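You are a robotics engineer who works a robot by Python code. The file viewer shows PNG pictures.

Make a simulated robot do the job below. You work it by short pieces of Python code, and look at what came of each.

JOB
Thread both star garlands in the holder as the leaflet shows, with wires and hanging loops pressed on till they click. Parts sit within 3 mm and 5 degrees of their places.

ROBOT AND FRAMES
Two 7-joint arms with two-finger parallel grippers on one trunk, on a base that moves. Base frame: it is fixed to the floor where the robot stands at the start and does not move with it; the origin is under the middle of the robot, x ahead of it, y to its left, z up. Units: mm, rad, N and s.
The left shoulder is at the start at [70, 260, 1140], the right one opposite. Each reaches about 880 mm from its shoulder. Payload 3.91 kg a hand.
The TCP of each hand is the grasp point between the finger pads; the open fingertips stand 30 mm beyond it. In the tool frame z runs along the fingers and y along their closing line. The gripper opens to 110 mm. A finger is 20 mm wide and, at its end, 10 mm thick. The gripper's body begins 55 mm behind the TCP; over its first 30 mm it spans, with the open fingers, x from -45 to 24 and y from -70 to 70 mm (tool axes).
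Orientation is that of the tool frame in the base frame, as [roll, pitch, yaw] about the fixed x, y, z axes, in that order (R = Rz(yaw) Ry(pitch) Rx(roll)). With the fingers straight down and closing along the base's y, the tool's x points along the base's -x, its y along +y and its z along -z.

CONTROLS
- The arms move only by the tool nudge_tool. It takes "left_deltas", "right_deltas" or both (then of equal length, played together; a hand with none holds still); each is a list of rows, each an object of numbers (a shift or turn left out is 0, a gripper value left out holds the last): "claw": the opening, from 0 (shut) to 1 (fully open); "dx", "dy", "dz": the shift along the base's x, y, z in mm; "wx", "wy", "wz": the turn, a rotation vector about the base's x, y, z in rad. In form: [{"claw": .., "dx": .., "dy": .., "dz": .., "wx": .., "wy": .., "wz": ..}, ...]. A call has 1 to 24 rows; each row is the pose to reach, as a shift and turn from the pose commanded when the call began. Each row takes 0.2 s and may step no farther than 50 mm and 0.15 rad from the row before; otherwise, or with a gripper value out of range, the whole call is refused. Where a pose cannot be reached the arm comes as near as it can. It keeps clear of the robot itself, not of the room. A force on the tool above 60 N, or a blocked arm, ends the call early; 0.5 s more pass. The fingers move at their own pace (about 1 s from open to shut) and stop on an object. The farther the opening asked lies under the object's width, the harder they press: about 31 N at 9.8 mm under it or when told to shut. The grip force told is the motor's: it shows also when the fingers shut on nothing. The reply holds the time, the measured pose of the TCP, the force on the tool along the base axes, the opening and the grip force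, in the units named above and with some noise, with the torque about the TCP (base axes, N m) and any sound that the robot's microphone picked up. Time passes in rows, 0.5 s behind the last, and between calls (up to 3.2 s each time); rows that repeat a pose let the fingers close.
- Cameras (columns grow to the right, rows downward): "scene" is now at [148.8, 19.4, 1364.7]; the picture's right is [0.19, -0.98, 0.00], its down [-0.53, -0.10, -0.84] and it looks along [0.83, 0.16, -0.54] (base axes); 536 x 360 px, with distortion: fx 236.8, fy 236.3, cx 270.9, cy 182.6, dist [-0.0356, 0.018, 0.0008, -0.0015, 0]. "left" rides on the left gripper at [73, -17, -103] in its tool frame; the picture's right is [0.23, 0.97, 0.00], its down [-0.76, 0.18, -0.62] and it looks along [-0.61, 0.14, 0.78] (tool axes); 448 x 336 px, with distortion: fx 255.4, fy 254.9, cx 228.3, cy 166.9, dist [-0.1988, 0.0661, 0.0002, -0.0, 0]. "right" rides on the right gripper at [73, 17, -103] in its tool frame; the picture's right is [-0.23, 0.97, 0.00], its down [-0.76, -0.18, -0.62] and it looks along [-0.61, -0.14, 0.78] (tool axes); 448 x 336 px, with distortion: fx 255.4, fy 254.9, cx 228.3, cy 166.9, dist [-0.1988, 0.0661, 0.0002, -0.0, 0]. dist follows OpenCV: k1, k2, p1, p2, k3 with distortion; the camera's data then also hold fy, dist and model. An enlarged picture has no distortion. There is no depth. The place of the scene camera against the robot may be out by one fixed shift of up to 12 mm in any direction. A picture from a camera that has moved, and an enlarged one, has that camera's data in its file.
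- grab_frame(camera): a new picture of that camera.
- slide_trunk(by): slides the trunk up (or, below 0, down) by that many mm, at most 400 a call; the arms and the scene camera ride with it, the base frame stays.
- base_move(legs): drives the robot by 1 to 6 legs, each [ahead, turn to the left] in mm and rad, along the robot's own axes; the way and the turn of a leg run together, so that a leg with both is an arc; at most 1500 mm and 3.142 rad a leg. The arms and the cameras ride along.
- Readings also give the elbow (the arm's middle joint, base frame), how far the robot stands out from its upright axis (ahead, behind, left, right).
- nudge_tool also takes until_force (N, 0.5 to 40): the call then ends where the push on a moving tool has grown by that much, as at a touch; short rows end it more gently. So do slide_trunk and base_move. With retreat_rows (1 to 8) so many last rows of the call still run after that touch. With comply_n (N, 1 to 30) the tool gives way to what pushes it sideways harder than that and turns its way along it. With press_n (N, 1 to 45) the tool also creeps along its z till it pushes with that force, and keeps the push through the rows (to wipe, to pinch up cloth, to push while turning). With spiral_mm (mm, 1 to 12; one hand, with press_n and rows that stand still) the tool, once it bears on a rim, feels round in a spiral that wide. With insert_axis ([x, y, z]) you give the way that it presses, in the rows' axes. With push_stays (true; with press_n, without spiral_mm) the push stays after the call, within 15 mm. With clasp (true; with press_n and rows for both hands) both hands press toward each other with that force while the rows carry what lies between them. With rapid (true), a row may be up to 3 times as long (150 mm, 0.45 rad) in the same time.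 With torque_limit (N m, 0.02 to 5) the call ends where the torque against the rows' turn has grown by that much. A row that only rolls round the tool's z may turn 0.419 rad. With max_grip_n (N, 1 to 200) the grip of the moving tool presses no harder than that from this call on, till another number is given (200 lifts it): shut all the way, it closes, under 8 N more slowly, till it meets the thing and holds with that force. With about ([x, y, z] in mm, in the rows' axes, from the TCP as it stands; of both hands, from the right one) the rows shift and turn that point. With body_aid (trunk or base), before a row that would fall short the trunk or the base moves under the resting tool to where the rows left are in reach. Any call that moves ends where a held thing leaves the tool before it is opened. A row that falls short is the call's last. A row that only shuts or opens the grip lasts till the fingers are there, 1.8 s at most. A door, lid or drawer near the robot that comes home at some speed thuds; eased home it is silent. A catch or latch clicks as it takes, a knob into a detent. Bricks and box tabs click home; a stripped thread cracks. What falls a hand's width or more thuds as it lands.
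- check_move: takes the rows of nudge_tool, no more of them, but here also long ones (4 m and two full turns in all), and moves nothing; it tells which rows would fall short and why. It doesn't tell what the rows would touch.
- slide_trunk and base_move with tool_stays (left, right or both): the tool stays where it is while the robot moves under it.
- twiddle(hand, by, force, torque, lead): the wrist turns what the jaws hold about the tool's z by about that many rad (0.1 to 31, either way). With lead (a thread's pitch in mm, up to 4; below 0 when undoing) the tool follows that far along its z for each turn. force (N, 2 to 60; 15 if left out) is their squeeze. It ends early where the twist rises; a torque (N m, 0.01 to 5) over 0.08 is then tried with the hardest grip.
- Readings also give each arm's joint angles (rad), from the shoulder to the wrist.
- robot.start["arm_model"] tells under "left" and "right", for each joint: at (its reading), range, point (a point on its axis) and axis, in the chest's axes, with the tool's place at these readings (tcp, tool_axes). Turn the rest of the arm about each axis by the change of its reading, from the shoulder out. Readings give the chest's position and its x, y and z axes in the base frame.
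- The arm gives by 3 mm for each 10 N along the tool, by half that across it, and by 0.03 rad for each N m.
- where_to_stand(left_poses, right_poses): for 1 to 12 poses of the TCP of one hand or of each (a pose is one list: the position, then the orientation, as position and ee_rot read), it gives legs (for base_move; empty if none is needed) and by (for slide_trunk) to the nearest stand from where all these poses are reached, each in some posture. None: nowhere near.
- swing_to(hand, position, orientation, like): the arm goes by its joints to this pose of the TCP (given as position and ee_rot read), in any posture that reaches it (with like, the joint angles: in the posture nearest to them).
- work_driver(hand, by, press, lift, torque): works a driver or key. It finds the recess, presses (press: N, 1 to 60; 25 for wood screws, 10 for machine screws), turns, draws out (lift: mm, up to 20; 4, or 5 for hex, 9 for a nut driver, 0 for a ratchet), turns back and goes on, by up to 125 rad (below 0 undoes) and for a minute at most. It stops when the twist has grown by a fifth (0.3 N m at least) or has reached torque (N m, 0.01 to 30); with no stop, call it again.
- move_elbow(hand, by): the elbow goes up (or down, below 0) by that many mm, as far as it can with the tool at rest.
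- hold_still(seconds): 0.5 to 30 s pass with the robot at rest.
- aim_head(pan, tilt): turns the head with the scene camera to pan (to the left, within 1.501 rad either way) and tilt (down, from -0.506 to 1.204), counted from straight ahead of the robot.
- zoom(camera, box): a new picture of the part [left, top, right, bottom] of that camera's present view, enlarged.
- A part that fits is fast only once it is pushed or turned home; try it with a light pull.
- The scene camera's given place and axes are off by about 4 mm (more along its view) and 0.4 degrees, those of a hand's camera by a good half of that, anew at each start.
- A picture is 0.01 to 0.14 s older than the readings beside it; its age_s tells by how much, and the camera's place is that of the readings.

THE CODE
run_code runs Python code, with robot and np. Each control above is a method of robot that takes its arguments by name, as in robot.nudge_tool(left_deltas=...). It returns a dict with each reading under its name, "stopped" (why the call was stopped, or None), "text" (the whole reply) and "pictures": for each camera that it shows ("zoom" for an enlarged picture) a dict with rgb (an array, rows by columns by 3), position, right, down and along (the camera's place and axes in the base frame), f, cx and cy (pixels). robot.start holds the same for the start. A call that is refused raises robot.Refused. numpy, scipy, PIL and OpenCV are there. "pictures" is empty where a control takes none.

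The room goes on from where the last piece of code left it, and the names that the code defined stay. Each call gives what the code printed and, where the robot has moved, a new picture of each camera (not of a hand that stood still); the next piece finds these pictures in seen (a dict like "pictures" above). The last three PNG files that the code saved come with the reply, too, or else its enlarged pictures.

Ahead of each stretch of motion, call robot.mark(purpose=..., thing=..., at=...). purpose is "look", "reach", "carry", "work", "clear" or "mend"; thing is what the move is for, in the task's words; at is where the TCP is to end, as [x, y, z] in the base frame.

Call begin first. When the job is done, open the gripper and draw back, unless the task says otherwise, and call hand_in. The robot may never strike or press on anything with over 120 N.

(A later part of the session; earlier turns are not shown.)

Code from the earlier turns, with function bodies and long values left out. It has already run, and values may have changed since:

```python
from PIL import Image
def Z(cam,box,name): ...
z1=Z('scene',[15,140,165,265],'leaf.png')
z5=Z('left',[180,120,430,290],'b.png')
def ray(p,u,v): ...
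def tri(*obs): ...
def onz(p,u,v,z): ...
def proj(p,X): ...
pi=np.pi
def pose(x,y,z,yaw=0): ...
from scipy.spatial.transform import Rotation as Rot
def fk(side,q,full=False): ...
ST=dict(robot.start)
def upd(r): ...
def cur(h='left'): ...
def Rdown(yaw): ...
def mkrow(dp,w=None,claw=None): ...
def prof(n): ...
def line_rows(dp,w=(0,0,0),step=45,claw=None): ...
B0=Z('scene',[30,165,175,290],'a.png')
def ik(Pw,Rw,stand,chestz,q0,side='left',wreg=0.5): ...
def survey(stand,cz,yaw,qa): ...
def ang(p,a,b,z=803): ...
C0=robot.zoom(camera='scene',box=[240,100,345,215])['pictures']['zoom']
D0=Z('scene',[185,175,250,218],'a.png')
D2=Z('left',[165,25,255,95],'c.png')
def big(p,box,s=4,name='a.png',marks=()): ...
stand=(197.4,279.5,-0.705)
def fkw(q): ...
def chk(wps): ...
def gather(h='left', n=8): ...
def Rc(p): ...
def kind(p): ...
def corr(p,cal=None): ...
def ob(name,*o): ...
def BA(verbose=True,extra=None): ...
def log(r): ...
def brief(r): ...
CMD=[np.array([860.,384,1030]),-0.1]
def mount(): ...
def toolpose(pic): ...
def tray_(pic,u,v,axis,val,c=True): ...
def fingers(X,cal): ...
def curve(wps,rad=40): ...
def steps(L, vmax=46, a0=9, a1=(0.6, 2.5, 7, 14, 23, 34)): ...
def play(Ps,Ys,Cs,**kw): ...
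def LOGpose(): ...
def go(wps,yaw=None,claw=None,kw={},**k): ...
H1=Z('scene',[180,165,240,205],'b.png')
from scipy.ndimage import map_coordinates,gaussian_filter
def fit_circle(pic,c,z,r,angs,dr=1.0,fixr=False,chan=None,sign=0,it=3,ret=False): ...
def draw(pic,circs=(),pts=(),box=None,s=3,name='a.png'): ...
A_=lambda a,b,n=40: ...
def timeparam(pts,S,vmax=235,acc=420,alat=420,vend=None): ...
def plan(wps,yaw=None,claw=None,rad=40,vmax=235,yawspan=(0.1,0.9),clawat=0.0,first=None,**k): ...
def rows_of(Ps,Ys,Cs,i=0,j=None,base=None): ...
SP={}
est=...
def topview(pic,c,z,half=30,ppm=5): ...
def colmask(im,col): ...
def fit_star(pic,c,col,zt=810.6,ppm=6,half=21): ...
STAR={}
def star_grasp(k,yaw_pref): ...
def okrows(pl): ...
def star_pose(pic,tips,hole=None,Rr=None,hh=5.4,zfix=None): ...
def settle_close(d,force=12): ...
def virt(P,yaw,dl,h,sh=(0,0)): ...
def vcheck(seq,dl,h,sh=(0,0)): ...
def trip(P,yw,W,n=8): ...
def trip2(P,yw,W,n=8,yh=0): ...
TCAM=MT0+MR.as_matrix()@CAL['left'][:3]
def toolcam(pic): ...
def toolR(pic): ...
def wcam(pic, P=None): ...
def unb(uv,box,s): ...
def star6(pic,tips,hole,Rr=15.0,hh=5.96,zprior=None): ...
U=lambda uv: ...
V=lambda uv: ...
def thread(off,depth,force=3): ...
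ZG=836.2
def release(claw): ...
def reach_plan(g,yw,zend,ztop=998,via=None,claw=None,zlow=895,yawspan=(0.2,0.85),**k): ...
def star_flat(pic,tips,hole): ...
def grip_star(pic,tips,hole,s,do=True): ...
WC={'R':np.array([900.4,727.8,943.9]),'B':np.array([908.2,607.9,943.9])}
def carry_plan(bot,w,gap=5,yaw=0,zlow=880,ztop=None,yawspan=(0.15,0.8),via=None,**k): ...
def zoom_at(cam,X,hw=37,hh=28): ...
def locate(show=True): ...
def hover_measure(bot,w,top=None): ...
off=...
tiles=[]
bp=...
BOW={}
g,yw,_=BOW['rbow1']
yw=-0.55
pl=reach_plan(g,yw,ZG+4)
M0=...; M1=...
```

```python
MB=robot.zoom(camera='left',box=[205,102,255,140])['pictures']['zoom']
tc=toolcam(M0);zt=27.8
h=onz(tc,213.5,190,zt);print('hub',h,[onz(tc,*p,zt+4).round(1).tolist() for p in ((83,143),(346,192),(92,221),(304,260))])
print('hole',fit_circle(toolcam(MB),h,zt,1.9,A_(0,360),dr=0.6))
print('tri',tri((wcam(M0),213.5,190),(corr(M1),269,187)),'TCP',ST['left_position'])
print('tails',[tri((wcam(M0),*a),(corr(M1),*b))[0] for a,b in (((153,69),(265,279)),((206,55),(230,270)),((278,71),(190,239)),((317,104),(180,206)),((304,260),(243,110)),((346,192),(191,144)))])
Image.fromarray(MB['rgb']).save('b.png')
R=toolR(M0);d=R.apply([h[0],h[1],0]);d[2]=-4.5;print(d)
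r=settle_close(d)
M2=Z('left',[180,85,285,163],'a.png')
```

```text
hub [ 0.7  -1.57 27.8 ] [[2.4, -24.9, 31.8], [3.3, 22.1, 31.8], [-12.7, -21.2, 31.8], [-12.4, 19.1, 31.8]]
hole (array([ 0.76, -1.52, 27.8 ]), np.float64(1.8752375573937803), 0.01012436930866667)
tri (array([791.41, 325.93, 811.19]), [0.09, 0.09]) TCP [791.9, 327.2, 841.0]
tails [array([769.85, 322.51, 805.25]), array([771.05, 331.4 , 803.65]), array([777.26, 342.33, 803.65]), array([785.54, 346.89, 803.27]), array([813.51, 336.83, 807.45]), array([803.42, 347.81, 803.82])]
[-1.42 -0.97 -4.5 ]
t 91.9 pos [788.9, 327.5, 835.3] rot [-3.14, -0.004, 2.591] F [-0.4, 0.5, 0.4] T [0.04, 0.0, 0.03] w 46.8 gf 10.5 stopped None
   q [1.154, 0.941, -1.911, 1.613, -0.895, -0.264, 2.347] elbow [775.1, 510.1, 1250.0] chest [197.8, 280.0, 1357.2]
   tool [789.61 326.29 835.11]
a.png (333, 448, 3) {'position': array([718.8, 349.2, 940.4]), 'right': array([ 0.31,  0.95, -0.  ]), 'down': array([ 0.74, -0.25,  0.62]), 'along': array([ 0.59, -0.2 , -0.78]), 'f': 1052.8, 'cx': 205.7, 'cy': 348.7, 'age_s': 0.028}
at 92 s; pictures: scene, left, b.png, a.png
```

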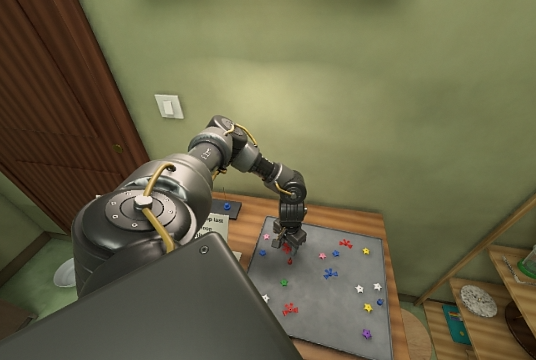

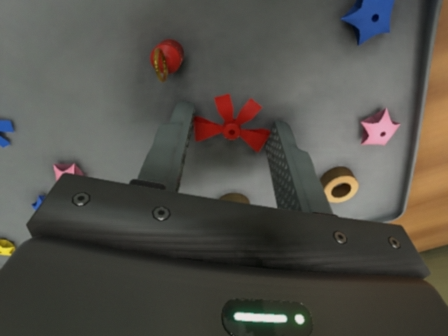

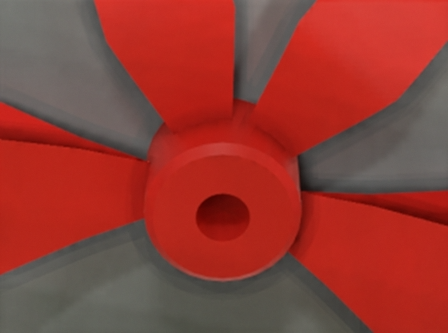

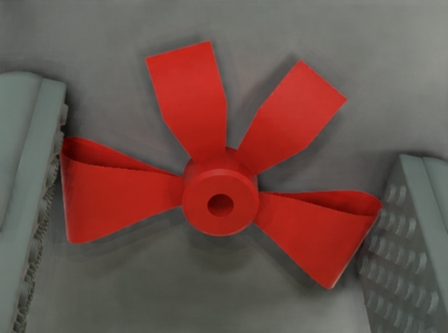

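```python
def hub_fit(pic,uv,z):
    tc=toolcam(pic);h=onz(tc,*uv,z)
    hc=fit_circle(tc,h,z,1.88,A_(0,360,60),dr=0.5);oc=fit_circle(tc,hc[0],z+0.5,5.3,A_(110,250,50),dr=0.5)
    # outer radius measured about the hole's centre
    E=fit_circle(tc,hc[0],z+0.5,oc[1],A_(100,260,50),dr=0.4,ret=True)[3];ro=np.median(np.linalg.norm(E-hc[0][:2],axis=1))
    return hc[0],hc[1],ro
h0,rh0,ro0=hub_fit(MB,(222,217),28.0);print(h0,rh0,ro0)
def hub_pose(z=23.0,uv=None):
    pic=robot.zoom(camera='left',box=[207,110,257,148])['pictures']['zoom'];tc=toolcam(pic)
    if uv is None:
        g_=gaussian_filter(pic['rgb'].astype(float).max(-1),2);s_=gaussian_filter(g_,14)-gaussian_filter(g_,34);s_[:110]=0;s_[-60:]=0;s_[:,:150]=0;s_[:,-150:]=0
        v,u=np.unravel_index(np.argmin(s_),s_.shape);uv=(u,v)
    h,rh,ro=hub_fit(pic,uv,z);h,rh,ro=hub_fit(pic,proj(tc,h),z)
    z1=TCAM[2]+(z-TCAM[2])*rh0/rh;z2=TCAM[2]+(z-TCAM[2])*ro0/ro
    print('   hub',h,'r',round(rh,3),round(ro,3),'z by hole',round(z1,2),'by rim',round(z2,2));return pic,proj(tc,h),z1,z2
pic,uv,z1_,z2_=hub_pose()
top=onz(toolcam(pic),*uv,23.0);bot=top+[0,0,8];print(top)
draw(toolcam(pic),[(top,1.88),(top+[0,0,.5],ro0)],s=2,name='b.png')
a=np.array([onz(toolcam(M2),*p,z) for p,z in (((146,58),30),((210,41),30),((301,60),30),((347,100),30),((331,289),27),((69,242),27))]);print(a-top)
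```

```text
[ 0.65 -1.49 28.  ] 1.8804327388471713 5.434973497208447
   hub [-0.   -0.21 23.  ] r 1.87 5.42 z by hole 23.69 by rim 23.35
[-0.   -0.21 23.  ]
[[ 16.   -14.01   7.  ]
 [ 20.24  -6.15   7.  ]
 [ 20.37   6.43   7.  ]
 [ 16.19  14.27   7.  ]
 [-13.06  20.72   4.  ]
 [-13.45 -19.85   4.  ]]
at 92 s; pictures: b.png
```

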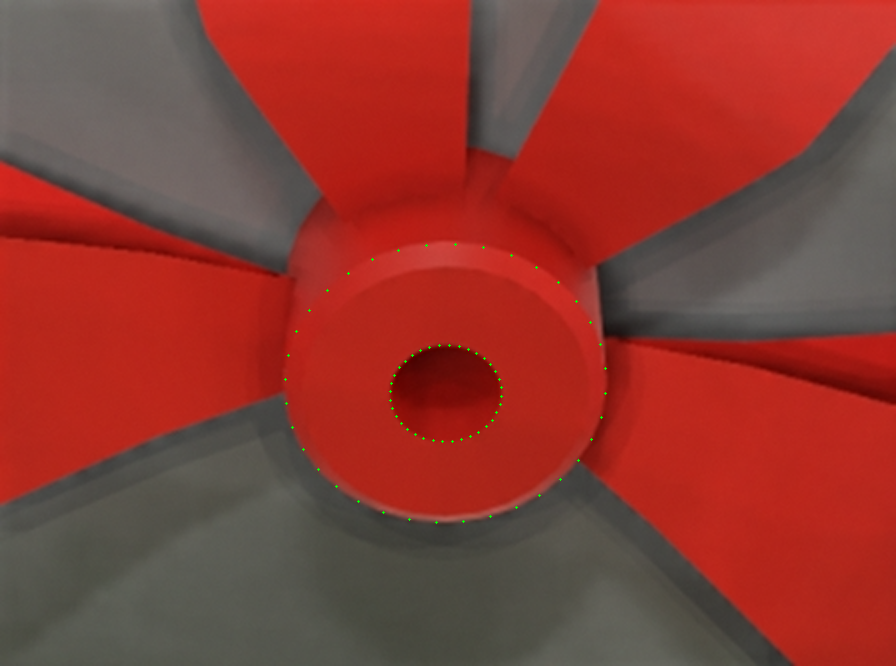

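```python
top=onz(toolcam(pic),*uv,23.4);bot=top+[0,0,8];print(top)
WC['R'][:2]=[900.3,727.4]
pl=carry_plan(bot,'R');print(len(pl[0]))
def wide(name='b.png'): return Z('left',[180,85,285,163],name)
if okrows(pl) and len(pl[0])<=24:
    robot.mark(purpose='carry',thing='red bow 3 onto the red wire',at=[float(x) for x in pl[0][-1]])
    r=play(*pl);off,O0=hover_measure(bot,'R',top);O1=wide();hub_pose(23.4)
    a=np.array([proj(toolcam(O1),top+np.array(q)) for q in ([16,-14,7],[20.3,6.4,7],[-13.2,20.7,4])]);print(a)
```

```text
[-0.23 -0.15 23.4 ]
16
t 95.4 pos [900.2, 728.8, 979.8] rot [3.139, 0.003, 3.137] F [-0.7, 1.1, -0.1] T [0.0, -0.03, -0.01] w 46.8 gf 11.1 stopped None
   q [1.337, 1.58, -1.885, 1.07, -1.077, 0.251, 1.826] elbow [681.7, 708.2, 1344.4] chest [196.4, 280.6, 1358.2]
   rows 16 cmd [900.07 727.55 980.3 ] 0.0 tool [900.51 730.88 978.82] [3.1401, 0.0022, 3.1358]
   rings n 46 49 shift [ 0.78 -0.19  0.36] [ 0.77 -0.19  0.36] unscaled [ 0.89 -0.16  0.  ] [ 0.88 -0.33  0.  ]
   tip minus hole [ 0.03 -0.74 -4.34]
b.png (333, 448, 3) {'position': array([ 827.6,  713.6, 1083.7]), 'right': array([-0.22,  0.98,  0.  ]), 'down': array([0.76, 0.17, 0.63]), 'along': array([ 0.61,  0.14, -0.78]), 'f': 1052.8, 'cx': 205.7, 'cy': 348.7, 'age_s': 0.028}
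   hub [-0.21 -0.16 23.4 ] r 1.873 5.421 z by hole 23.89 by rim 23.73
[[146.34  58.53]
 [300.4   60.93]
 [330.32 289.46]]
at 95 s; pictures: scene, left, a.png, b.png
```

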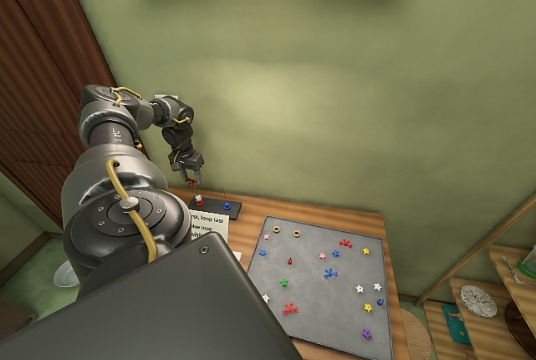

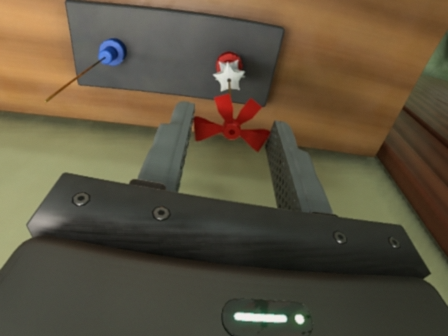

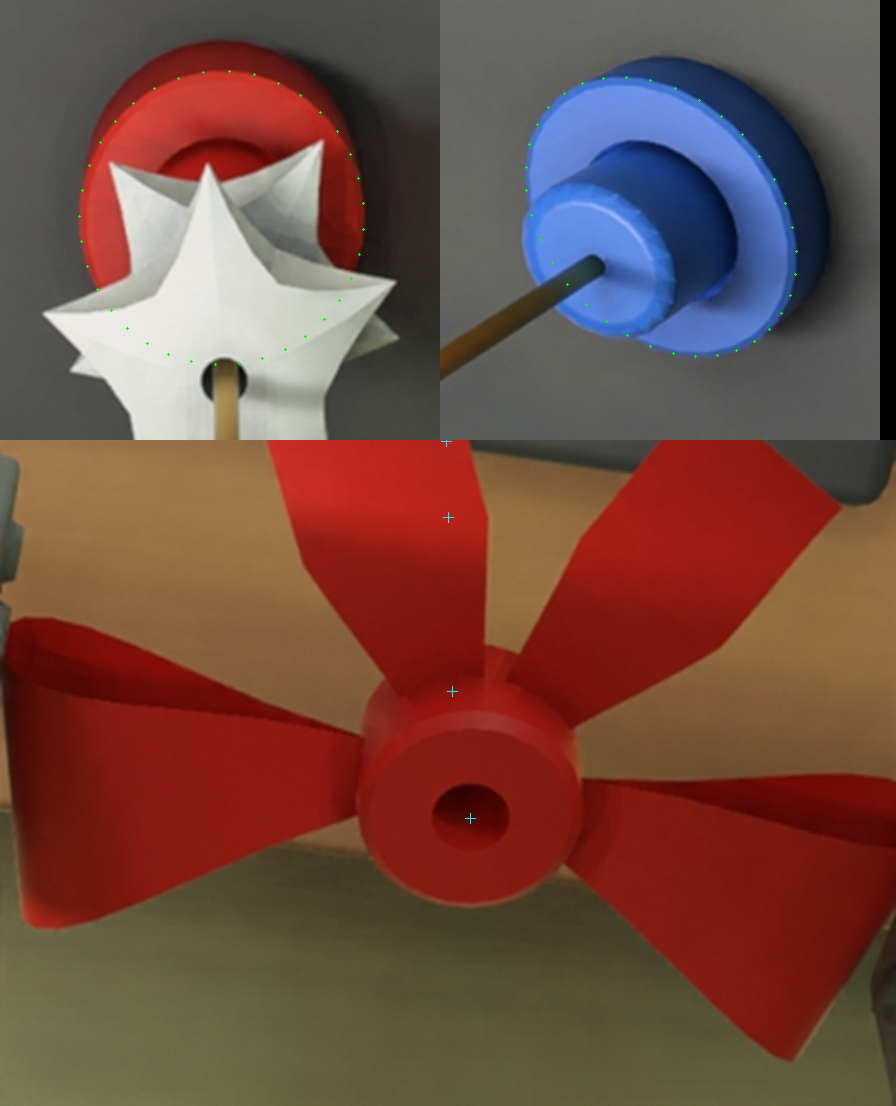

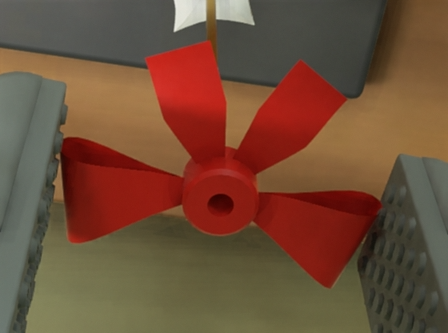

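```python
robot.mark(purpose='work',thing='thread red bow 3 on the red wire',at=[900,727,904])
r=thread(off,76.5)
O3=Z('left',[180,85,285,175],'a.png');O4=Z('scene',[178,180,218,212],'b.png')
```

```text
t 99.9 pos [899.5, 727.8, 903.2] rot [3.14, 0.003, -3.14] F [0.5, -0.2, -0.2] T [-0.01, 0.01, 0.01] w 46.8 gf 10.7 stopped None
   q [1.091, 1.436, -2.033, 0.972, -0.698, 0.412, 2.026] elbow [706.9, 676.9, 1317.6] chest [197.4, 280.4, 1362.8]
   cmd [900.09 726.81 903.8 ]
a.png (333, 448, 3) {'position': array([ 827.1,  710.2, 1008.3]), 'right': array([-0.23,  0.97,  0.  ]), 'down': array([0.76, 0.18, 0.62]), 'along': array([ 0.61,  0.14, -0.78]), 'f': 915.6, 'cx': 208.1, 'cy': 303.2, 'age_s': 0.031}
b.png (357, 536, 3) {'position': array([ 325. ,  270.6, 1570.7]), 'right': array([ 0.24, -0.97,  0.  ]), 'down': array([-0.66, -0.17, -0.73]), 'along': array([ 0.71,  0.18, -0.68]), 'f': 2624.6, 'cx': 1077.5, 'cy': 29.6, 'age_s': 0.043}
at 100 s; pictures: scene, left, a.png, b.png
```

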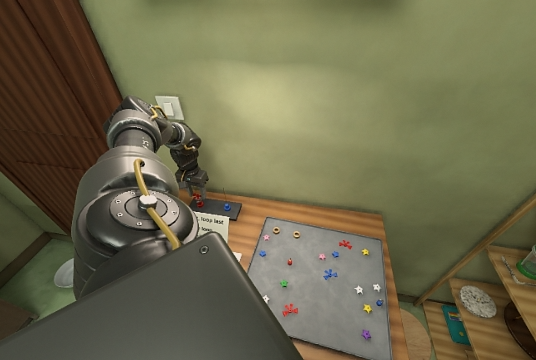

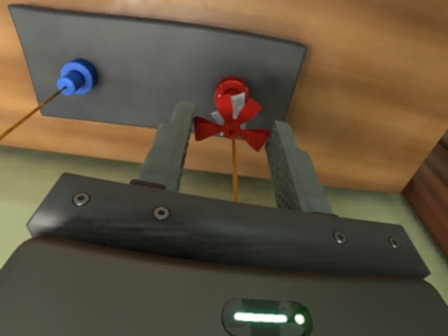

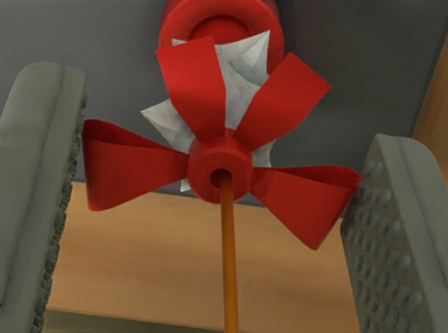

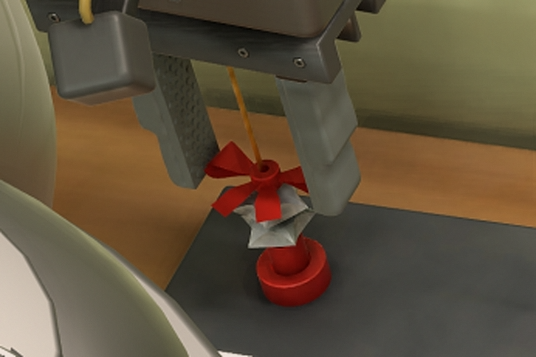

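```python
def next_star(k,ypref,prev,label,rel=0.38,**kw):
    g,yw,s=star_grasp(k,ypref);print(k,g,round(yw,3),s)
    pl=reach_plan(g,yw,ZG+4,claw=0.38 if rel!=0.38 else None,**kw);print(len(pl[0]))
    if not(okrows(pl) and len(pl[0])<=24): return None
    robot.mark(purpose='clear',thing=prev,at=[float(x) for x in CMD[0]])
    r=release(rel);print('released',r['left_grip_width'],r['left_wrist_force'])
    p_=zoom_at('scene',(CMD[0][0],CMD[0][1],885),24,18);Image.fromarray(p_['rgb']).save('b.png')
    robot.mark(purpose='reach',thing=label,at=[float(g[0]),float(g[1]),ZG])
    r=play(*pl)
    return Z('left',[190,90,280,158],'a.png'),s
M0,s=next_star('pink1',-1.27,'red bow 3','pink star 4 of the red garland',rel=0.54,yawspan=(0.22,0.88))
```

```text
pink1 [818.82 414.44] -1.278 1
17
released 59.4 [-0.2, 0.1, -0.4]
t 104.1 pos [818.7, 414.0, 841.0] rot [-3.136, -0.003, 1.86] F [0.8, -0.6, -0.4] T [0.02, 0.02, -0.01] w 42.5 gf 0.0 stopped None
   q [1.196, 1.105, -2.025, 1.583, -0.784, -0.169, 1.44] elbow [762.5, 567.3, 1274.6] chest [196.6, 279.9, 1358.9]
   rows 17 cmd [818.82 414.44 840.2 ] -1.278 tool [821.29 414.4  840.26] [-3.1378, -0.003, 1.859]
a.png (333, 448, 3) {'position': array([784.4, 478.8, 945.6]), 'right': array([ 0.87,  0.49, -0.  ]), 'down': array([ 0.39, -0.68,  0.62]), 'along': array([ 0.3 , -0.54, -0.78]), 'f': 1209.4, 'cx': 190.9, 'cy': 374.9, 'age_s': 0.028}
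at 104 s; pictures: scene, left, b.png, a.png
```

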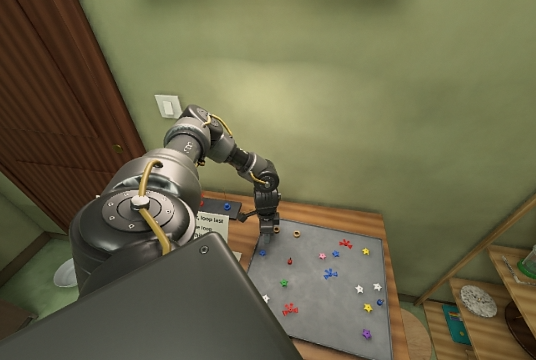

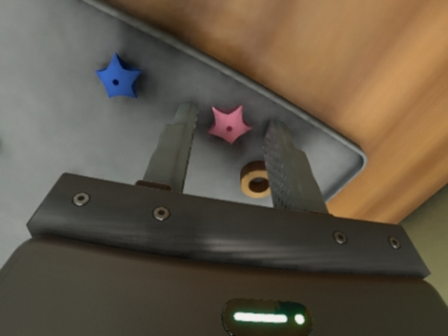

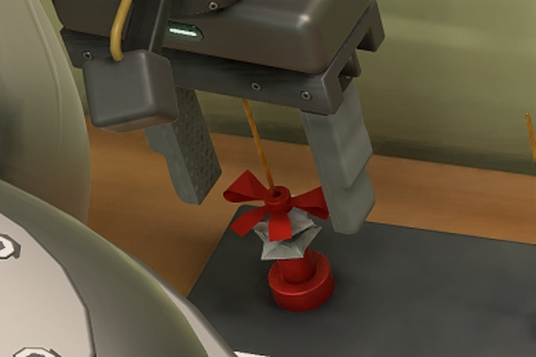

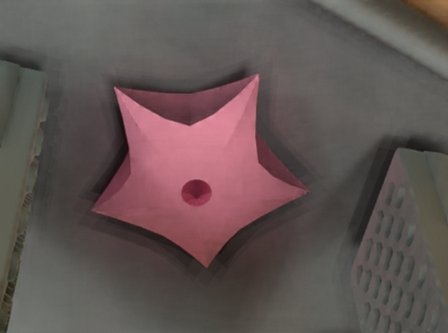

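```python
wc=wcam(seen['left'])
print('rim top',[onz(wc,*p,810).round(1).tolist() for p in ((100,6),(190,50),(290,108),(355,149))])
r=grip_star(M0,[(114,86),(259,73),(310,191),(207,268),(92,211)],(196,193),s)
M2=Z('left',[200,102,260,156],'a.png')
```

```text
rim top [[727.2, 442.5, 810.0], [777.0, 442.7, 810.0], [842.2, 441.4, 810.0], [899.8, 440.8, 810.0]]
star in tool [ 0.98 -1.81 30.84] hh 5.98 turn off deg -0.7 err 1.53
shift [-0.66  0.82 -5.14]
t 106.2 pos [817.6, 415.3, 835.0] rot [-3.138, -0.003, 1.86] F [0.5, 0.2, 0.2] T [-0.01, 0.0, -0.02] w 25.6 gf 12.1 stopped None
   q [1.182, 1.101, -2.025, 1.578, -0.77, -0.176, 1.438] elbow [762.8, 568.1, 1272.8] chest [196.5, 279.9, 1358.9]
   tool [819.11 415.64 835.58]
a.png (333, 448, 3) {'position': array([781.9, 479.9, 940.9]), 'right': array([ 0.87,  0.5 , -0.  ]), 'down': array([ 0.39, -0.68,  0.62]), 'along': array([ 0.31, -0.54, -0.78]), 'f': 1540.4, 'cx': 213.4, 'cy': 398.7, 'age_s': 0.028}
at 106 s; pictures: scene, left, a.png
```

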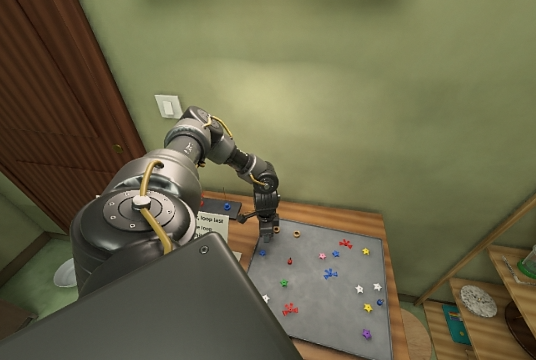

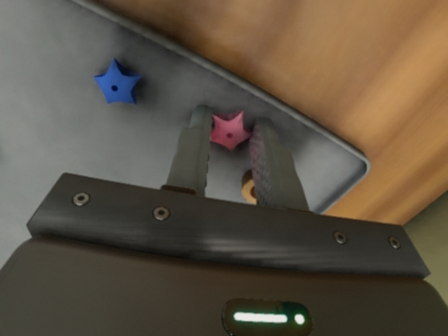

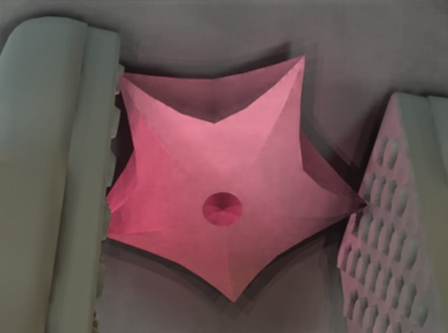

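```python
def carry_star(tips,hole,w,label,**kw):
    global S_
    S_=star6(M2,tips,hole,zprior=25.5);print(S_)
    pl=carry_plan(S_['bot'],w,**kw);print(len(pl[0]))
    if not(okrows(pl) and len(pl[0])<=24): return None
    robot.mark(purpose='carry',thing=label,at=[float(x) for x in pl[0][-1]])
    r=play(*pl);off,O0=hover_measure(S_['bot'],w,S_['top'])
    hc=fit_circle(toolcam(O0),S_['top'],S_['top'][2],1.88,A_(0,360),dr=0.5);print('   hole now',hc[0]-S_['top'],round(hc[1],3))
    return off
WC['R'][:2]=[900.3,727.1]
off=carry_star([(118,71),(305,55),(369,206),(234,302)],(222,209),'R','pink star 4 onto the red wire')
```

```text
{'c': array([-0.69, -1.3 , 26.  ]), 'tilt': array([-0.29, -0.11]), 'top': array([-0.68, -1.33, 20.04]), 'bot': array([-0.71, -1.27, 31.96]), 'err': np.float64(1.3575785690402427)}
16
t 109.6 pos [899.9, 728.9, 981.8] rot [-3.142, -0.003, -3.141] F [1.1, -0.1, 0.3] T [0.0, -0.01, -0.02] w 25.6 gf 11.7 stopped None
   q [1.335, 1.578, -1.892, 1.068, -1.073, 0.262, 1.833] elbow [681.7, 704.5, 1345.0] chest [197.3, 279.9, 1360.4]
   rows 16 cmd [899.59 728.37 980.86] 0.0 tool [898.2  729.71 980.85] [-3.1402, -0.0011, 3.141]
   rings n 37 47 shift [1.49 0.   1.23] [ 1.44 -0.    1.23] unscaled [1.85 0.09 0.  ] [ 1.84 -0.48  0.  ]
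   tip minus hole [ 0.66  0.57 -4.92]
   hole now [ 0.01 -0.02  0.  ] 1.88
at 110 s; pictures: scene, left, a.png
```

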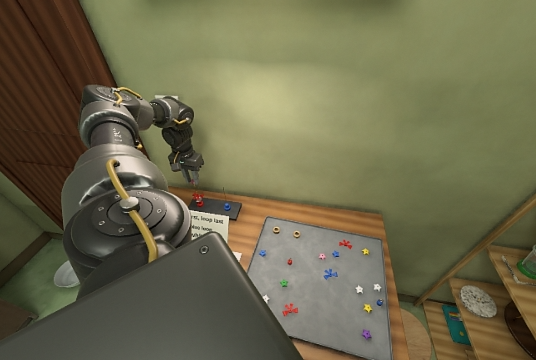

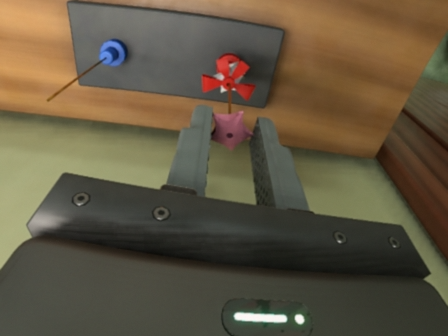

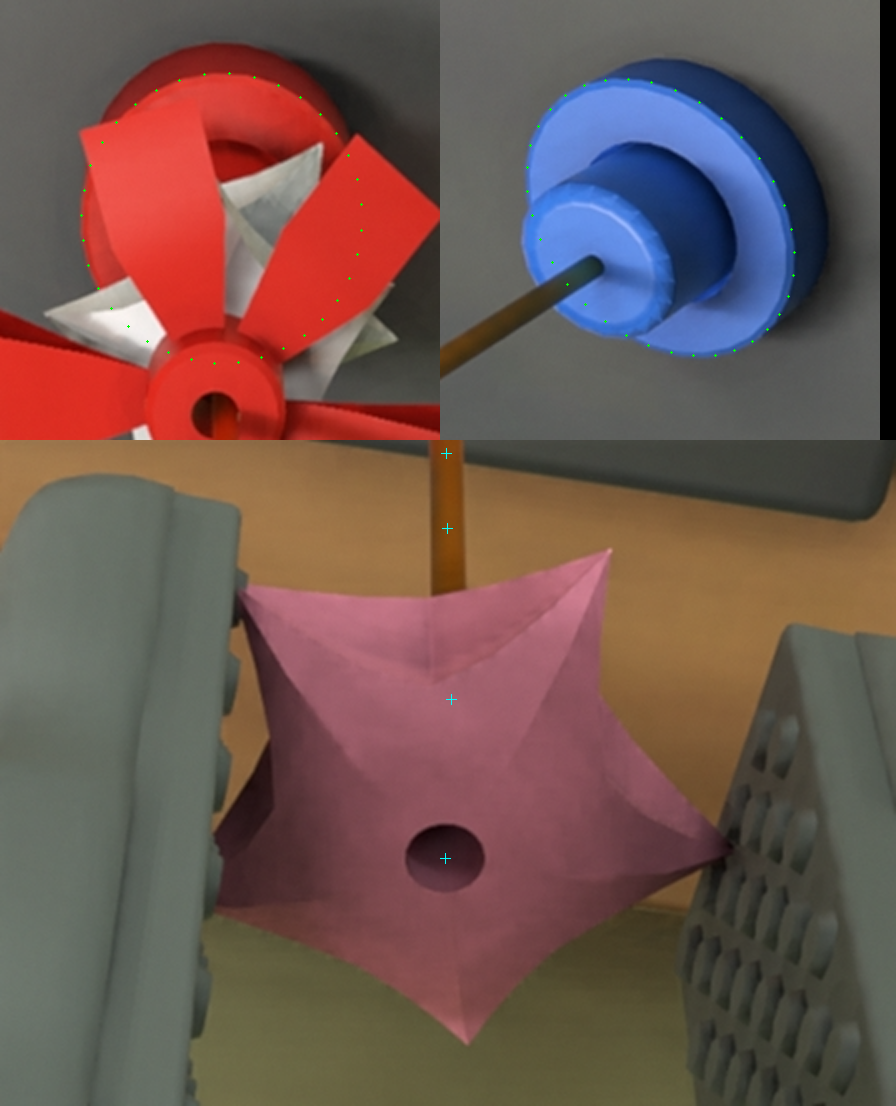

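```python
STACK={'R':877.2,'B':845.4}
def do_thread(off,w,label,thick=11.9,gap=3):
    depth=min(943.7-off[2]-STACK[w]-gap,83.5 if True else 0)
    robot.mark(purpose='work',thing=label,at=[float(CMD[0][0]+off[0]),float(CMD[0][1]+off[1]),float(CMD[0][2]-depth)])
    r=thread(off,depth)
    if not r['stopped']: STACK[w]+=thick
    Z('left',[180,85,285,175],'a.png');return r
r=do_thread(off,'R','thread pink star 4 on the red wire')
```

```text
t 113.7 pos [901.0, 730.2, 912.9] rot [-3.142, -0.003, -3.141] F [0.2, 0.8, 0.6] T [0.0, -0.03, 0.01] w 25.6 gf 12.1 stopped None
   q [1.103, 1.454, -1.993, 0.972, -0.756, 0.405, 1.983] elbow [706.3, 682.2, 1316.4] chest [197.3, 279.9, 1360.4]
   cmd [900.26 728.94 912.44]
a.png (333, 448, 3) {'position': array([ 828.8,  711.8, 1017.4]), 'right': array([-0.23,  0.97, -0.  ]), 'down': array([0.76, 0.18, 0.62]), 'along': array([ 0.61,  0.14, -0.78]), 'f': 915.6, 'cx': 208.1, 'cy': 303.2, 'age_s': 0.028}
at 114 s; pictures: scene, left, a.png
```

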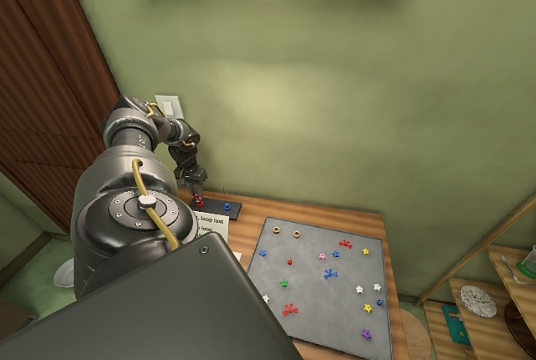

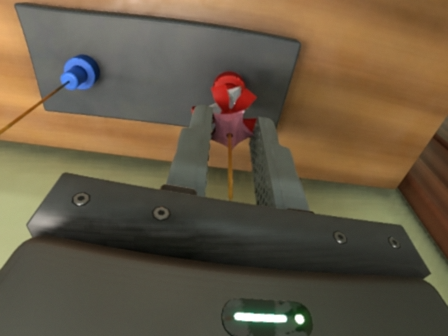

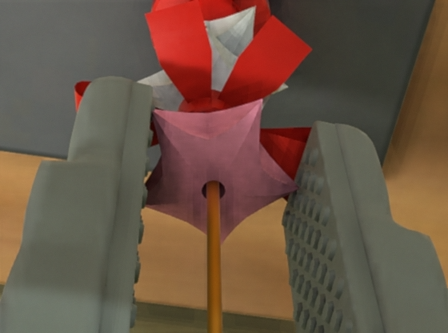

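```python
cTR=tri((corr(z1),444,45),(corr(D0),334,198),(corr(C0),424,126),(corr(B0),444,90),(corr(H1),408,303));print('top right',cTR)
cBR=tri((corr(z1),433,331),(corr(C0),303,346),(corr(z5),26,38),(corr(B0),434,341));print('bottom right',cBR)
cBL=tri((corr(z1),89,290),(corr(C0),114,184),(corr(z5),400,92),(corr(B0),121,301));print('bottom left',cBL)
LB,LT,LL=cBR[0],cTR[0],cBL[0]
eu=(LL-LB);Lu=np.linalg.norm(eu);eu/=Lu;ev=LT-LB;ev-=eu*(ev@eu);Lv=np.linalg.norm(ev);ev/=Lv
def dleaf(X):
    X=np.atleast_2d(X)-LB;u=np.clip(X@eu,-2,Lu);v=np.clip(X@ev,0,Lv);return np.linalg.norm(X-np.outer(u,eu)-np.outer(v,ev),axis=1)
gx,gy,gz=np.meshgrid(np.linspace(-45,24,8),np.linspace(-66,66,15),np.linspace(-110,-55,6))
HP=[np.c_[gx.ravel(),gy.ravel(),gz.ravel(),np.zeros(gx.size)]]
HP.append([[80,-19,-113,30],[65,-15,-140,18],[50,-10,-160,15]]+[[0,0,z,46] for z in(-130,-150,-170)]+[[0,0,-190,58]]+[[0,y,z,14] for y in(-32,32) for z in(-40,-15,10,22)])
HP=np.vstack(HP)
def clearance(pl):
    Ps,Ys,_=pl;Ps=np.vstack([CMD[0],Ps]);Ys=np.r_[CMD[1],Ys];best=(1e9,)
    for t in np.linspace(0,len(Ps)-1,4*len(Ps)):
        P=np.array([np.interp(t,np.arange(len(Ps)),Ps[:,i]) for i in range(3)]);yw=np.interp(t,np.arange(len(Ps)),Ys)
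        d=dleaf(P+Rdown(yw).apply(HP[:,:3]))-HP[:,3];i=d.argmin()
        if d[i]<best[0]: best=(round(d[i],1),P.round(),HP[i])
    return best
for k,yp in (('white3',-0.9),('white2',-0.86),('white2',-1.49),('white2',-2.1)):
    g,yw,s=star_grasp(k,yp)
    pl=reach_plan(g,yw,ZG,via=[(875,560,998),(800,350,930)],zlow=885);print(k,round(yw,2),len(pl[0]),clearance(pl),clearance((pl[0][-1:],pl[1][-1:],None)) if 0 else '')
    d=dleaf(np.r_[g,ZG]+Rdown(yw).apply(HP[:,:3]))-HP[:,3];print('    at grasp',d.min(),HP[d.argmin()])
    q,e,pts=ik(np.r_[g,ZG],Rdown(yw),stand,1359,np.array([1.1,1.1,-2.0,2.0,-0.8,-0.4,2.0]));print('    ',q,pts[3:6].round().tolist(),dleaf(pts[3]+np.outer(np.linspace(0,1,30),pts[4]-pts[3])).min())
```

```text
top right (array([ 691.38,  481.12, 1067.13]), [0.84, 0.76, 2.93, 0.97, 1.0])
bottom right (array([543.36, 475.07, 805.97]), [1.97, 2.46, 1.52, 2.2])
bottom left (array([524.21, 904.36, 798.29]), [0.26, 1.21, 1.8, 0.66])
white3 -0.91 21 (np.float64(37.6), array([835., 448., 962.]), array([  80.,  -19., -113.,   30.])) 
    at grasp 62.288266234493705 [  24.   66. -110.    0.]
     [ 1.    0.91 -2.04  2.14 -0.89 -0.76  2.41] [[759.0, 512.0, 1210.0], [649.0, 349.0, 1082.0], [597.0, 358.0, 1026.0]] 95.90183079154377
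white2 -0.86 21 (np.float64(8.9), array([619., 412., 871.]), array([  24.,   66., -110.,    0.])) 
    at grasp 20.465040619383554 [  24.     47.14 -110.      0.  ]
     [ 0.96  1.09 -2.05  2.14 -0.72 -0.73  2.19] [[746.0, 579.0, 1234.0], [667.0, 418.0, 1084.0], [615.0, 413.0, 1026.0]] 58.74615470668378
white2 -1.49 21 (np.float64(-2.5), array([618., 414., 836.]), array([  80.,  -19., -113.,   30.])) 
    at grasp -2.5034179468739275 [  80.  -19. -113.   30.]
     [ 0.99  1.09 -2.09  2.14 -0.7  -0.72  1.56] [[749.0, 577.0, 1238.0], [669.0, 419.0, 1084.0], [618.0, 414.0, 1026.0]] 58.72868269182784
white2 -2.12 25 (np.float64(-29.9), array([644., 405., 891.]), array([  80.,  -19., -113.,   30.])) 
    at grasp -15.57131073922102 [  80.  -19. -113.   30.]
     [ 1.01  1.08 -2.13  2.14 -0.68 -0.73  0.94] [[751.0, 573.0, 1239.0], [667.0, 419.0, 1084.0], [615.0, 415.0, 1026.0]] 59.18171930574185
at 114 s; pictures: none, as the robot has not moved
```

```python
NEARVIA=[(878,560,998),(810,335,930)]
M0,s=next_star('white3',-0.9,'pink star 4','white star 5 of the red garland',via=NEARVIA,zlow=885)
q=np.array(ST['left_joint angles']);p_,R_,pts=fkw(q);print(pts[3:6].round(),p_,dleaf(pts[3]+np.outer(np.linspace(0,1,30),pts[4]-pts[3])).min())
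Z('scene',[200,170,350,320],'c.png');
```

```text
white3 [596.64 358.45] -0.913 -1
22
released 41.5 [-0.3, 0.6, 0.3]
t 119.4 pos [595.5, 358.7, 840.0] rot [-3.139, 0.0, 2.229] F [1.0, 0.2, -0.2] T [0.0, 0.02, -0.02] w 41.5 gf 0.1 stopped None
   q [0.946, 0.927, -1.941, 2.152, -0.951, -0.766, 2.409] elbow [751.9, 522.5, 1207.1] chest [197.1, 279.8, 1359.9]
   rows 22 cmd [596.64 358.45 840.2 ] -0.913 tool [596.97 357.74 841.89] [-3.1396, 0.0025, 2.2291]
a.png (333, 448, 3) {'position': array([538.8, 404.8, 946.8]), 'right': array([ 0.63,  0.78, -0.  ]), 'down': array([ 0.61, -0.49,  0.62]), 'along': array([ 0.48, -0.4 , -0.78]), 'f': 1209.4, 'cx': 190.9, 'cy': 374.9, 'age_s': 0.027}
[[ 753.  523. 1205.]
 [ 650.  349. 1086.]
 [ 597.  359. 1030.]] [596.53 358.46 840.4 ] 92.34479368120029
c.png (357, 536, 3) {'position': array([ 324.8,  270.6, 1567.8]), 'right': array([ 0.24, -0.97,  0.  ]), 'down': array([-0.66, -0.17, -0.73]), 'along': array([ 0.71,  0.18, -0.68]), 'f': 556.5, 'cx': 257.5, 'cy': 29.7, 'age_s': 0.039}
at 119 s; pictures: scene, left, b.png, a.png, c.png
```

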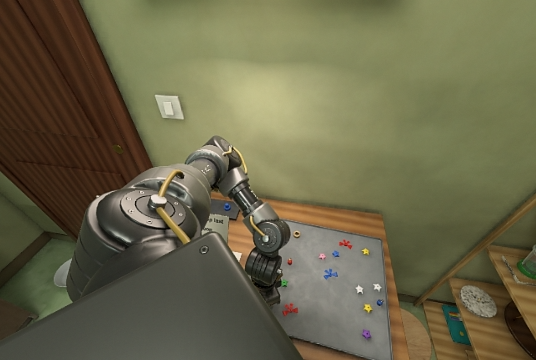

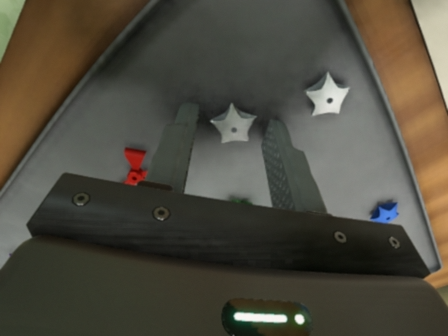

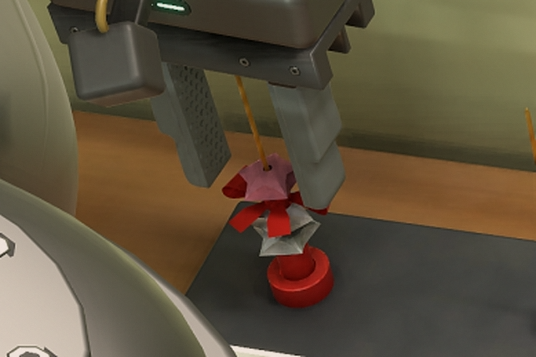

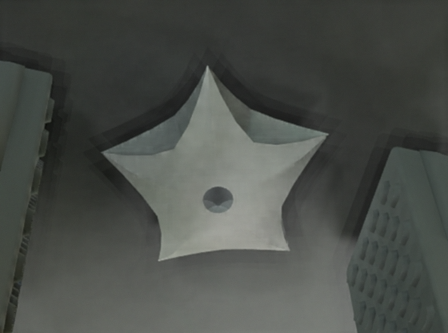

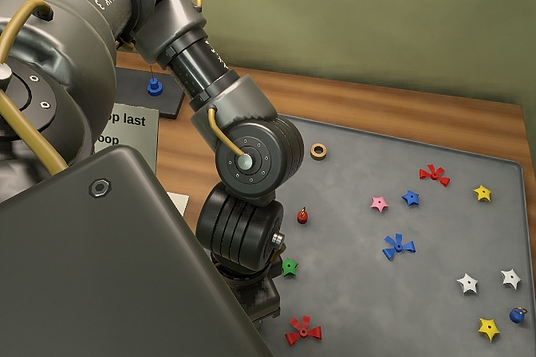

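```python
W2=robot.zoom(camera='left',box=[290,62,366,122])['pictures']['zoom']
cc,a,Rr,e,im=fit_star(wcam(W2),est['white2'],'white',zt=810.0);print('white2',cc,np.degrees(a),Rr,e,STAR['white2'])
wc=wcam(seen['left']);print('rim',[onz(wc,*p,810).round(1).tolist() for p in ((341,8),(385,95),(425,200))],'white3 here',onz(wc,234,128.5,816))
Image.fromarray(im).save('c.png')
r=grip_star(M0,[(208,64),(330,134),(289,251),(159,262),(101,152)],(217.5,199.5),s)
M2=Z('left',[200,102,260,156],'a.png')
```

```text
white2 [614.17 413.92] 4.696504823215467 14.336174340789633 0.40612256537731006 (array([616.37, 414.12]), np.float64(0.08030499958169798))
rim [[576.2, 442.7, 810.0], [635.2, 444.3, 810.0], [756.2, 445.9, 810.0]] white3 here [594.6  360.71 816.  ]
star in tool [ 1.04  0.89 30.07] hh 5.84 turn off deg 0.1 err 1.21
shift [-1.04  0.5  -4.37]
t 121.4 pos [595.2, 359.4, 837.1] rot [-3.139, -0.001, 2.229] F [-0.1, 0.7, -0.5] T [-0.01, 0.0, -0.03] w 25.3 gf 10.4 stopped None
   q [0.934, 0.925, -1.939, 2.14, -0.937, -0.768, 2.393] elbow [751.0, 522.0, 1200.6] chest [197.1, 279.7, 1359.9]
   tool [595.16 359.29 835.45]
a.png (333, 448, 3) {'position': array([537.2, 406.2, 940.5]), 'right': array([ 0.63,  0.78, -0.  ]), 'down': array([ 0.61, -0.49,  0.62]), 'along': array([ 0.48, -0.39, -0.78]), 'f': 1540.4, 'cx': 213.4, 'cy': 398.7, 'age_s': 0.027}
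at 121 s; pictures: scene, left, c.png, a.png
```

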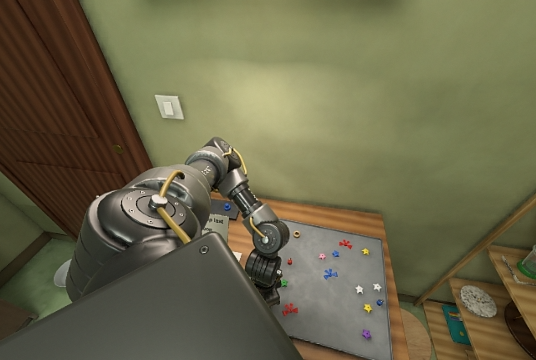

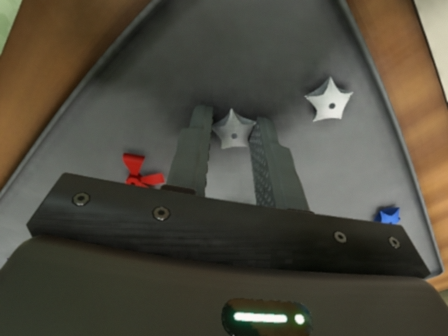

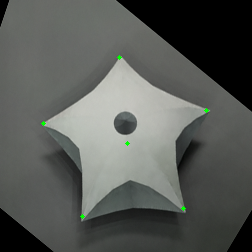

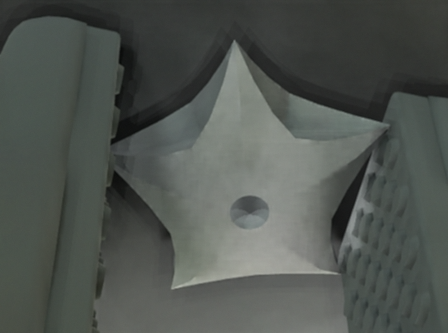

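```python
STAR['white2']=(np.array([615.6,413.7]),np.radians(4.6))
WC['R'][:2]=[900.5,727.4]
pl=carry_plan([0,1.2,31.5],'R',via=[(810,335,930),(880,560,997)]);print(clearance(pl),len(pl[0]))
off=carry_star([(235,39),(390,125),(340,274),(173,290)],(249.5,212),'R','white star 5 onto the red wire',via=[(810,335,930),(880,560,997)])
```

```text
(np.float64(46.5), array([842., 437., 960.]), array([  80.,  -19., -113.,   30.])) 19
{'c': array([-0.92,  1.29, 26.66]), 'tilt': array([ 1.06, -0.7 ]), 'top': array([-0.85,  1.41, 20.71]), 'bot': array([-0.99,  1.18, 32.62]), 'err': np.float64(1.7521601675746297)}
19
t 125.7 pos [898.7, 727.4, 981.6] rot [3.138, -0.003, 3.138] F [0.5, -0.1, -0.8] T [-0.01, -0.04, 0.02] w 25.3 gf 10.0 stopped None
   q [1.237, 1.581, -1.784, 1.082, -1.084, 0.248, 1.834] elbow [679.3, 703.7, 1346.0] chest [198.3, 281.5, 1359.5]
   rows 19 cmd [899.51 726.22 981.52] 0.0 tool [897.99 728.13 981.31] [3.1384, -0.0021, 3.1399]
   rings n 39 49 shift [0.97 0.34 0.69] [1.17 0.35 0.69] unscaled [1.17 0.39 0.  ] [1.39 0.09 0.  ]
   tip minus hole [ 1.08 -0.19 -4.59]
   hole now [ 0.01 -0.05  0.  ] 1.873
at 126 s; pictures: scene, left, a.png
```

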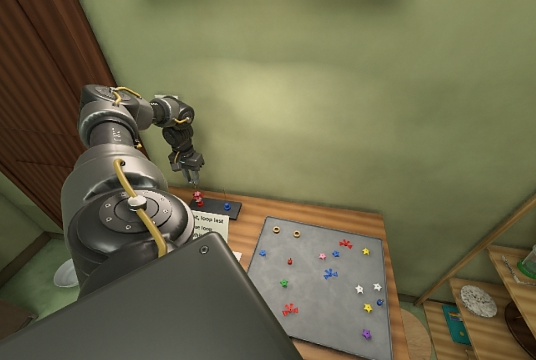

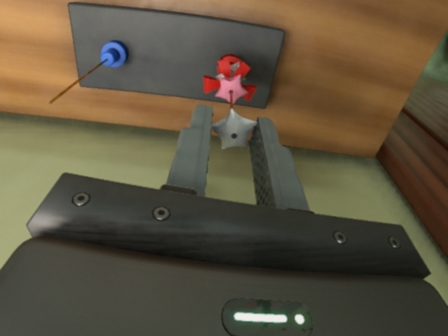

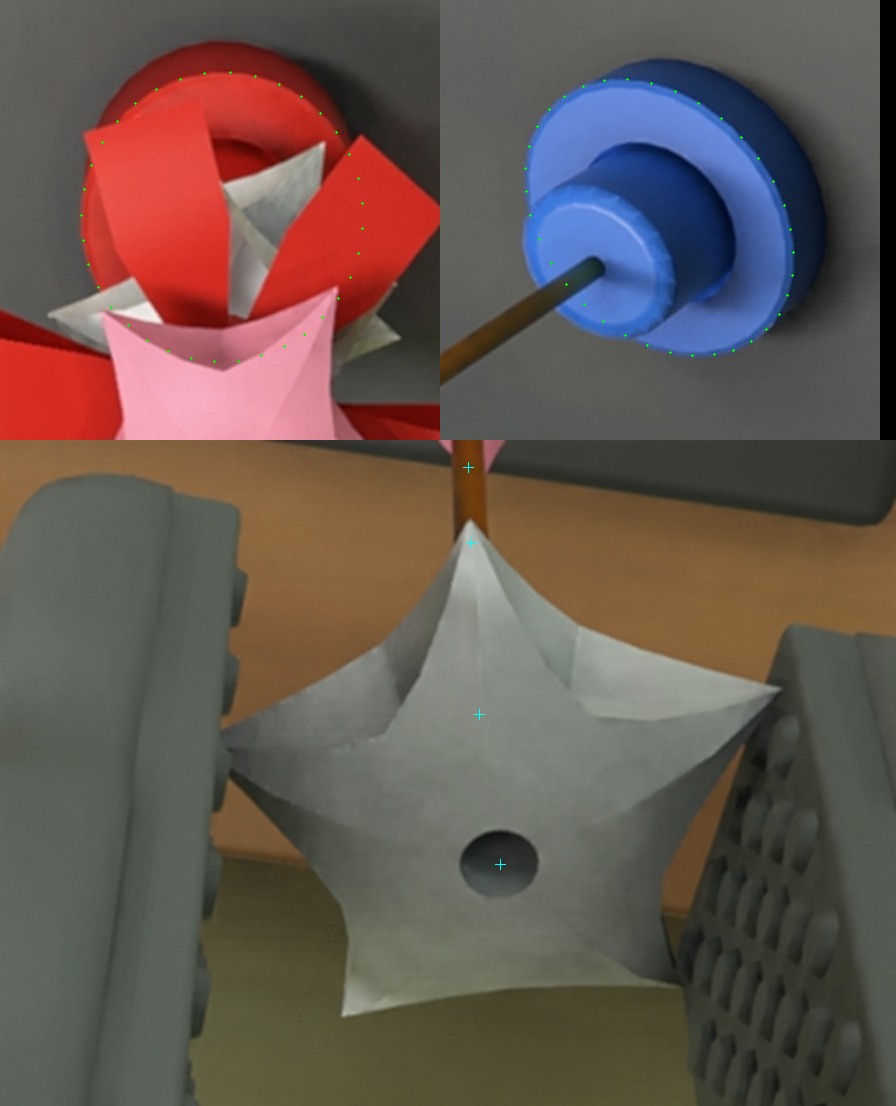

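```python
r=do_thread(off,'R','thread white star 5 on the red wire')
```

```text
t 129.3 pos [900.5, 727.3, 925.0] rot [3.139, -0.004, 3.138] F [0.1, -0.7, 0.1] T [0.03, 0.0, -0.02] w 25.3 gf 9.8 stopped None
   q [1.073, 1.484, -1.869, 1.0, -0.848, 0.356, 1.932] elbow [701.5, 686.2, 1321.4] chest [198.4, 281.5, 1359.5]
   cmd [900.59 726.02 925.33]
a.png (333, 448, 3) {'position': array([ 828.2,  708.7, 1030.6]), 'right': array([-0.22,  0.97,  0.  ]), 'down': array([0.76, 0.17, 0.62]), 'along': array([ 0.61,  0.14, -0.78]), 'f': 915.6, 'cx': 208.1, 'cy': 303.2, 'age_s': 0.037}
at 129 s; pictures: scene, left, a.png
```

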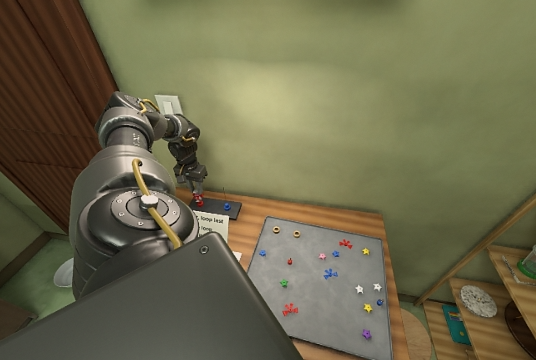

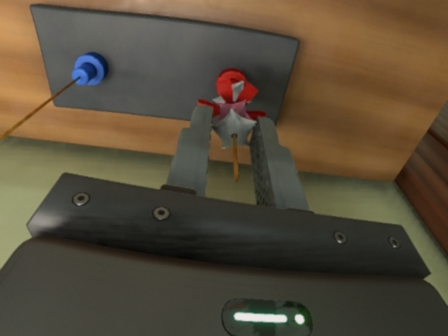

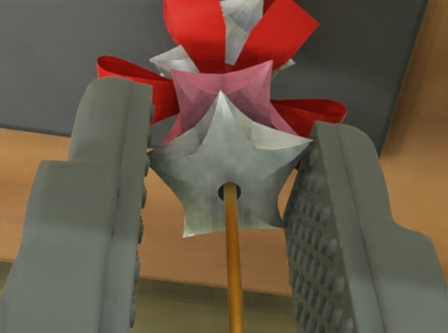

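```python
M0,s=next_star('pink2',-0.6,'white star 5','pink star 6 of the red garland')
```

```text
pink2 [788.32 202.99] -0.643 1
20
released 41.5 [0.3, -0.3, -0.2]
t 134.6 pos [789.9, 204.4, 841.7] rot [-3.14, 0.001, 2.496] F [-0.1, -0.2, 0.1] T [0.01, -0.03, -0.01] w 41.5 gf 0.0 stopped None
   q [1.178, 0.653, -1.84, 1.4, -1.016, -0.22, 2.354] elbow [778.3, 402.9, 1232.6] chest [197.2, 281.0, 1361.6]
   rows 20 cmd [788.32 202.99 840.2 ] -0.643 tool [788.55 204.3  841.28] [-3.1407, 0.0, 2.4958]
a.png (333, 448, 3) {'position': array([720.1, 234.1, 946.3]), 'right': array([ 0.4 ,  0.91, -0.  ]), 'down': array([ 0.72, -0.32,  0.62]), 'along': array([ 0.57, -0.25, -0.78]), 'f': 1209.4, 'cx': 190.9, 'cy': 374.9, 'age_s': 0.027}
at 135 s; pictures: scene, left, b.png, a.png
```

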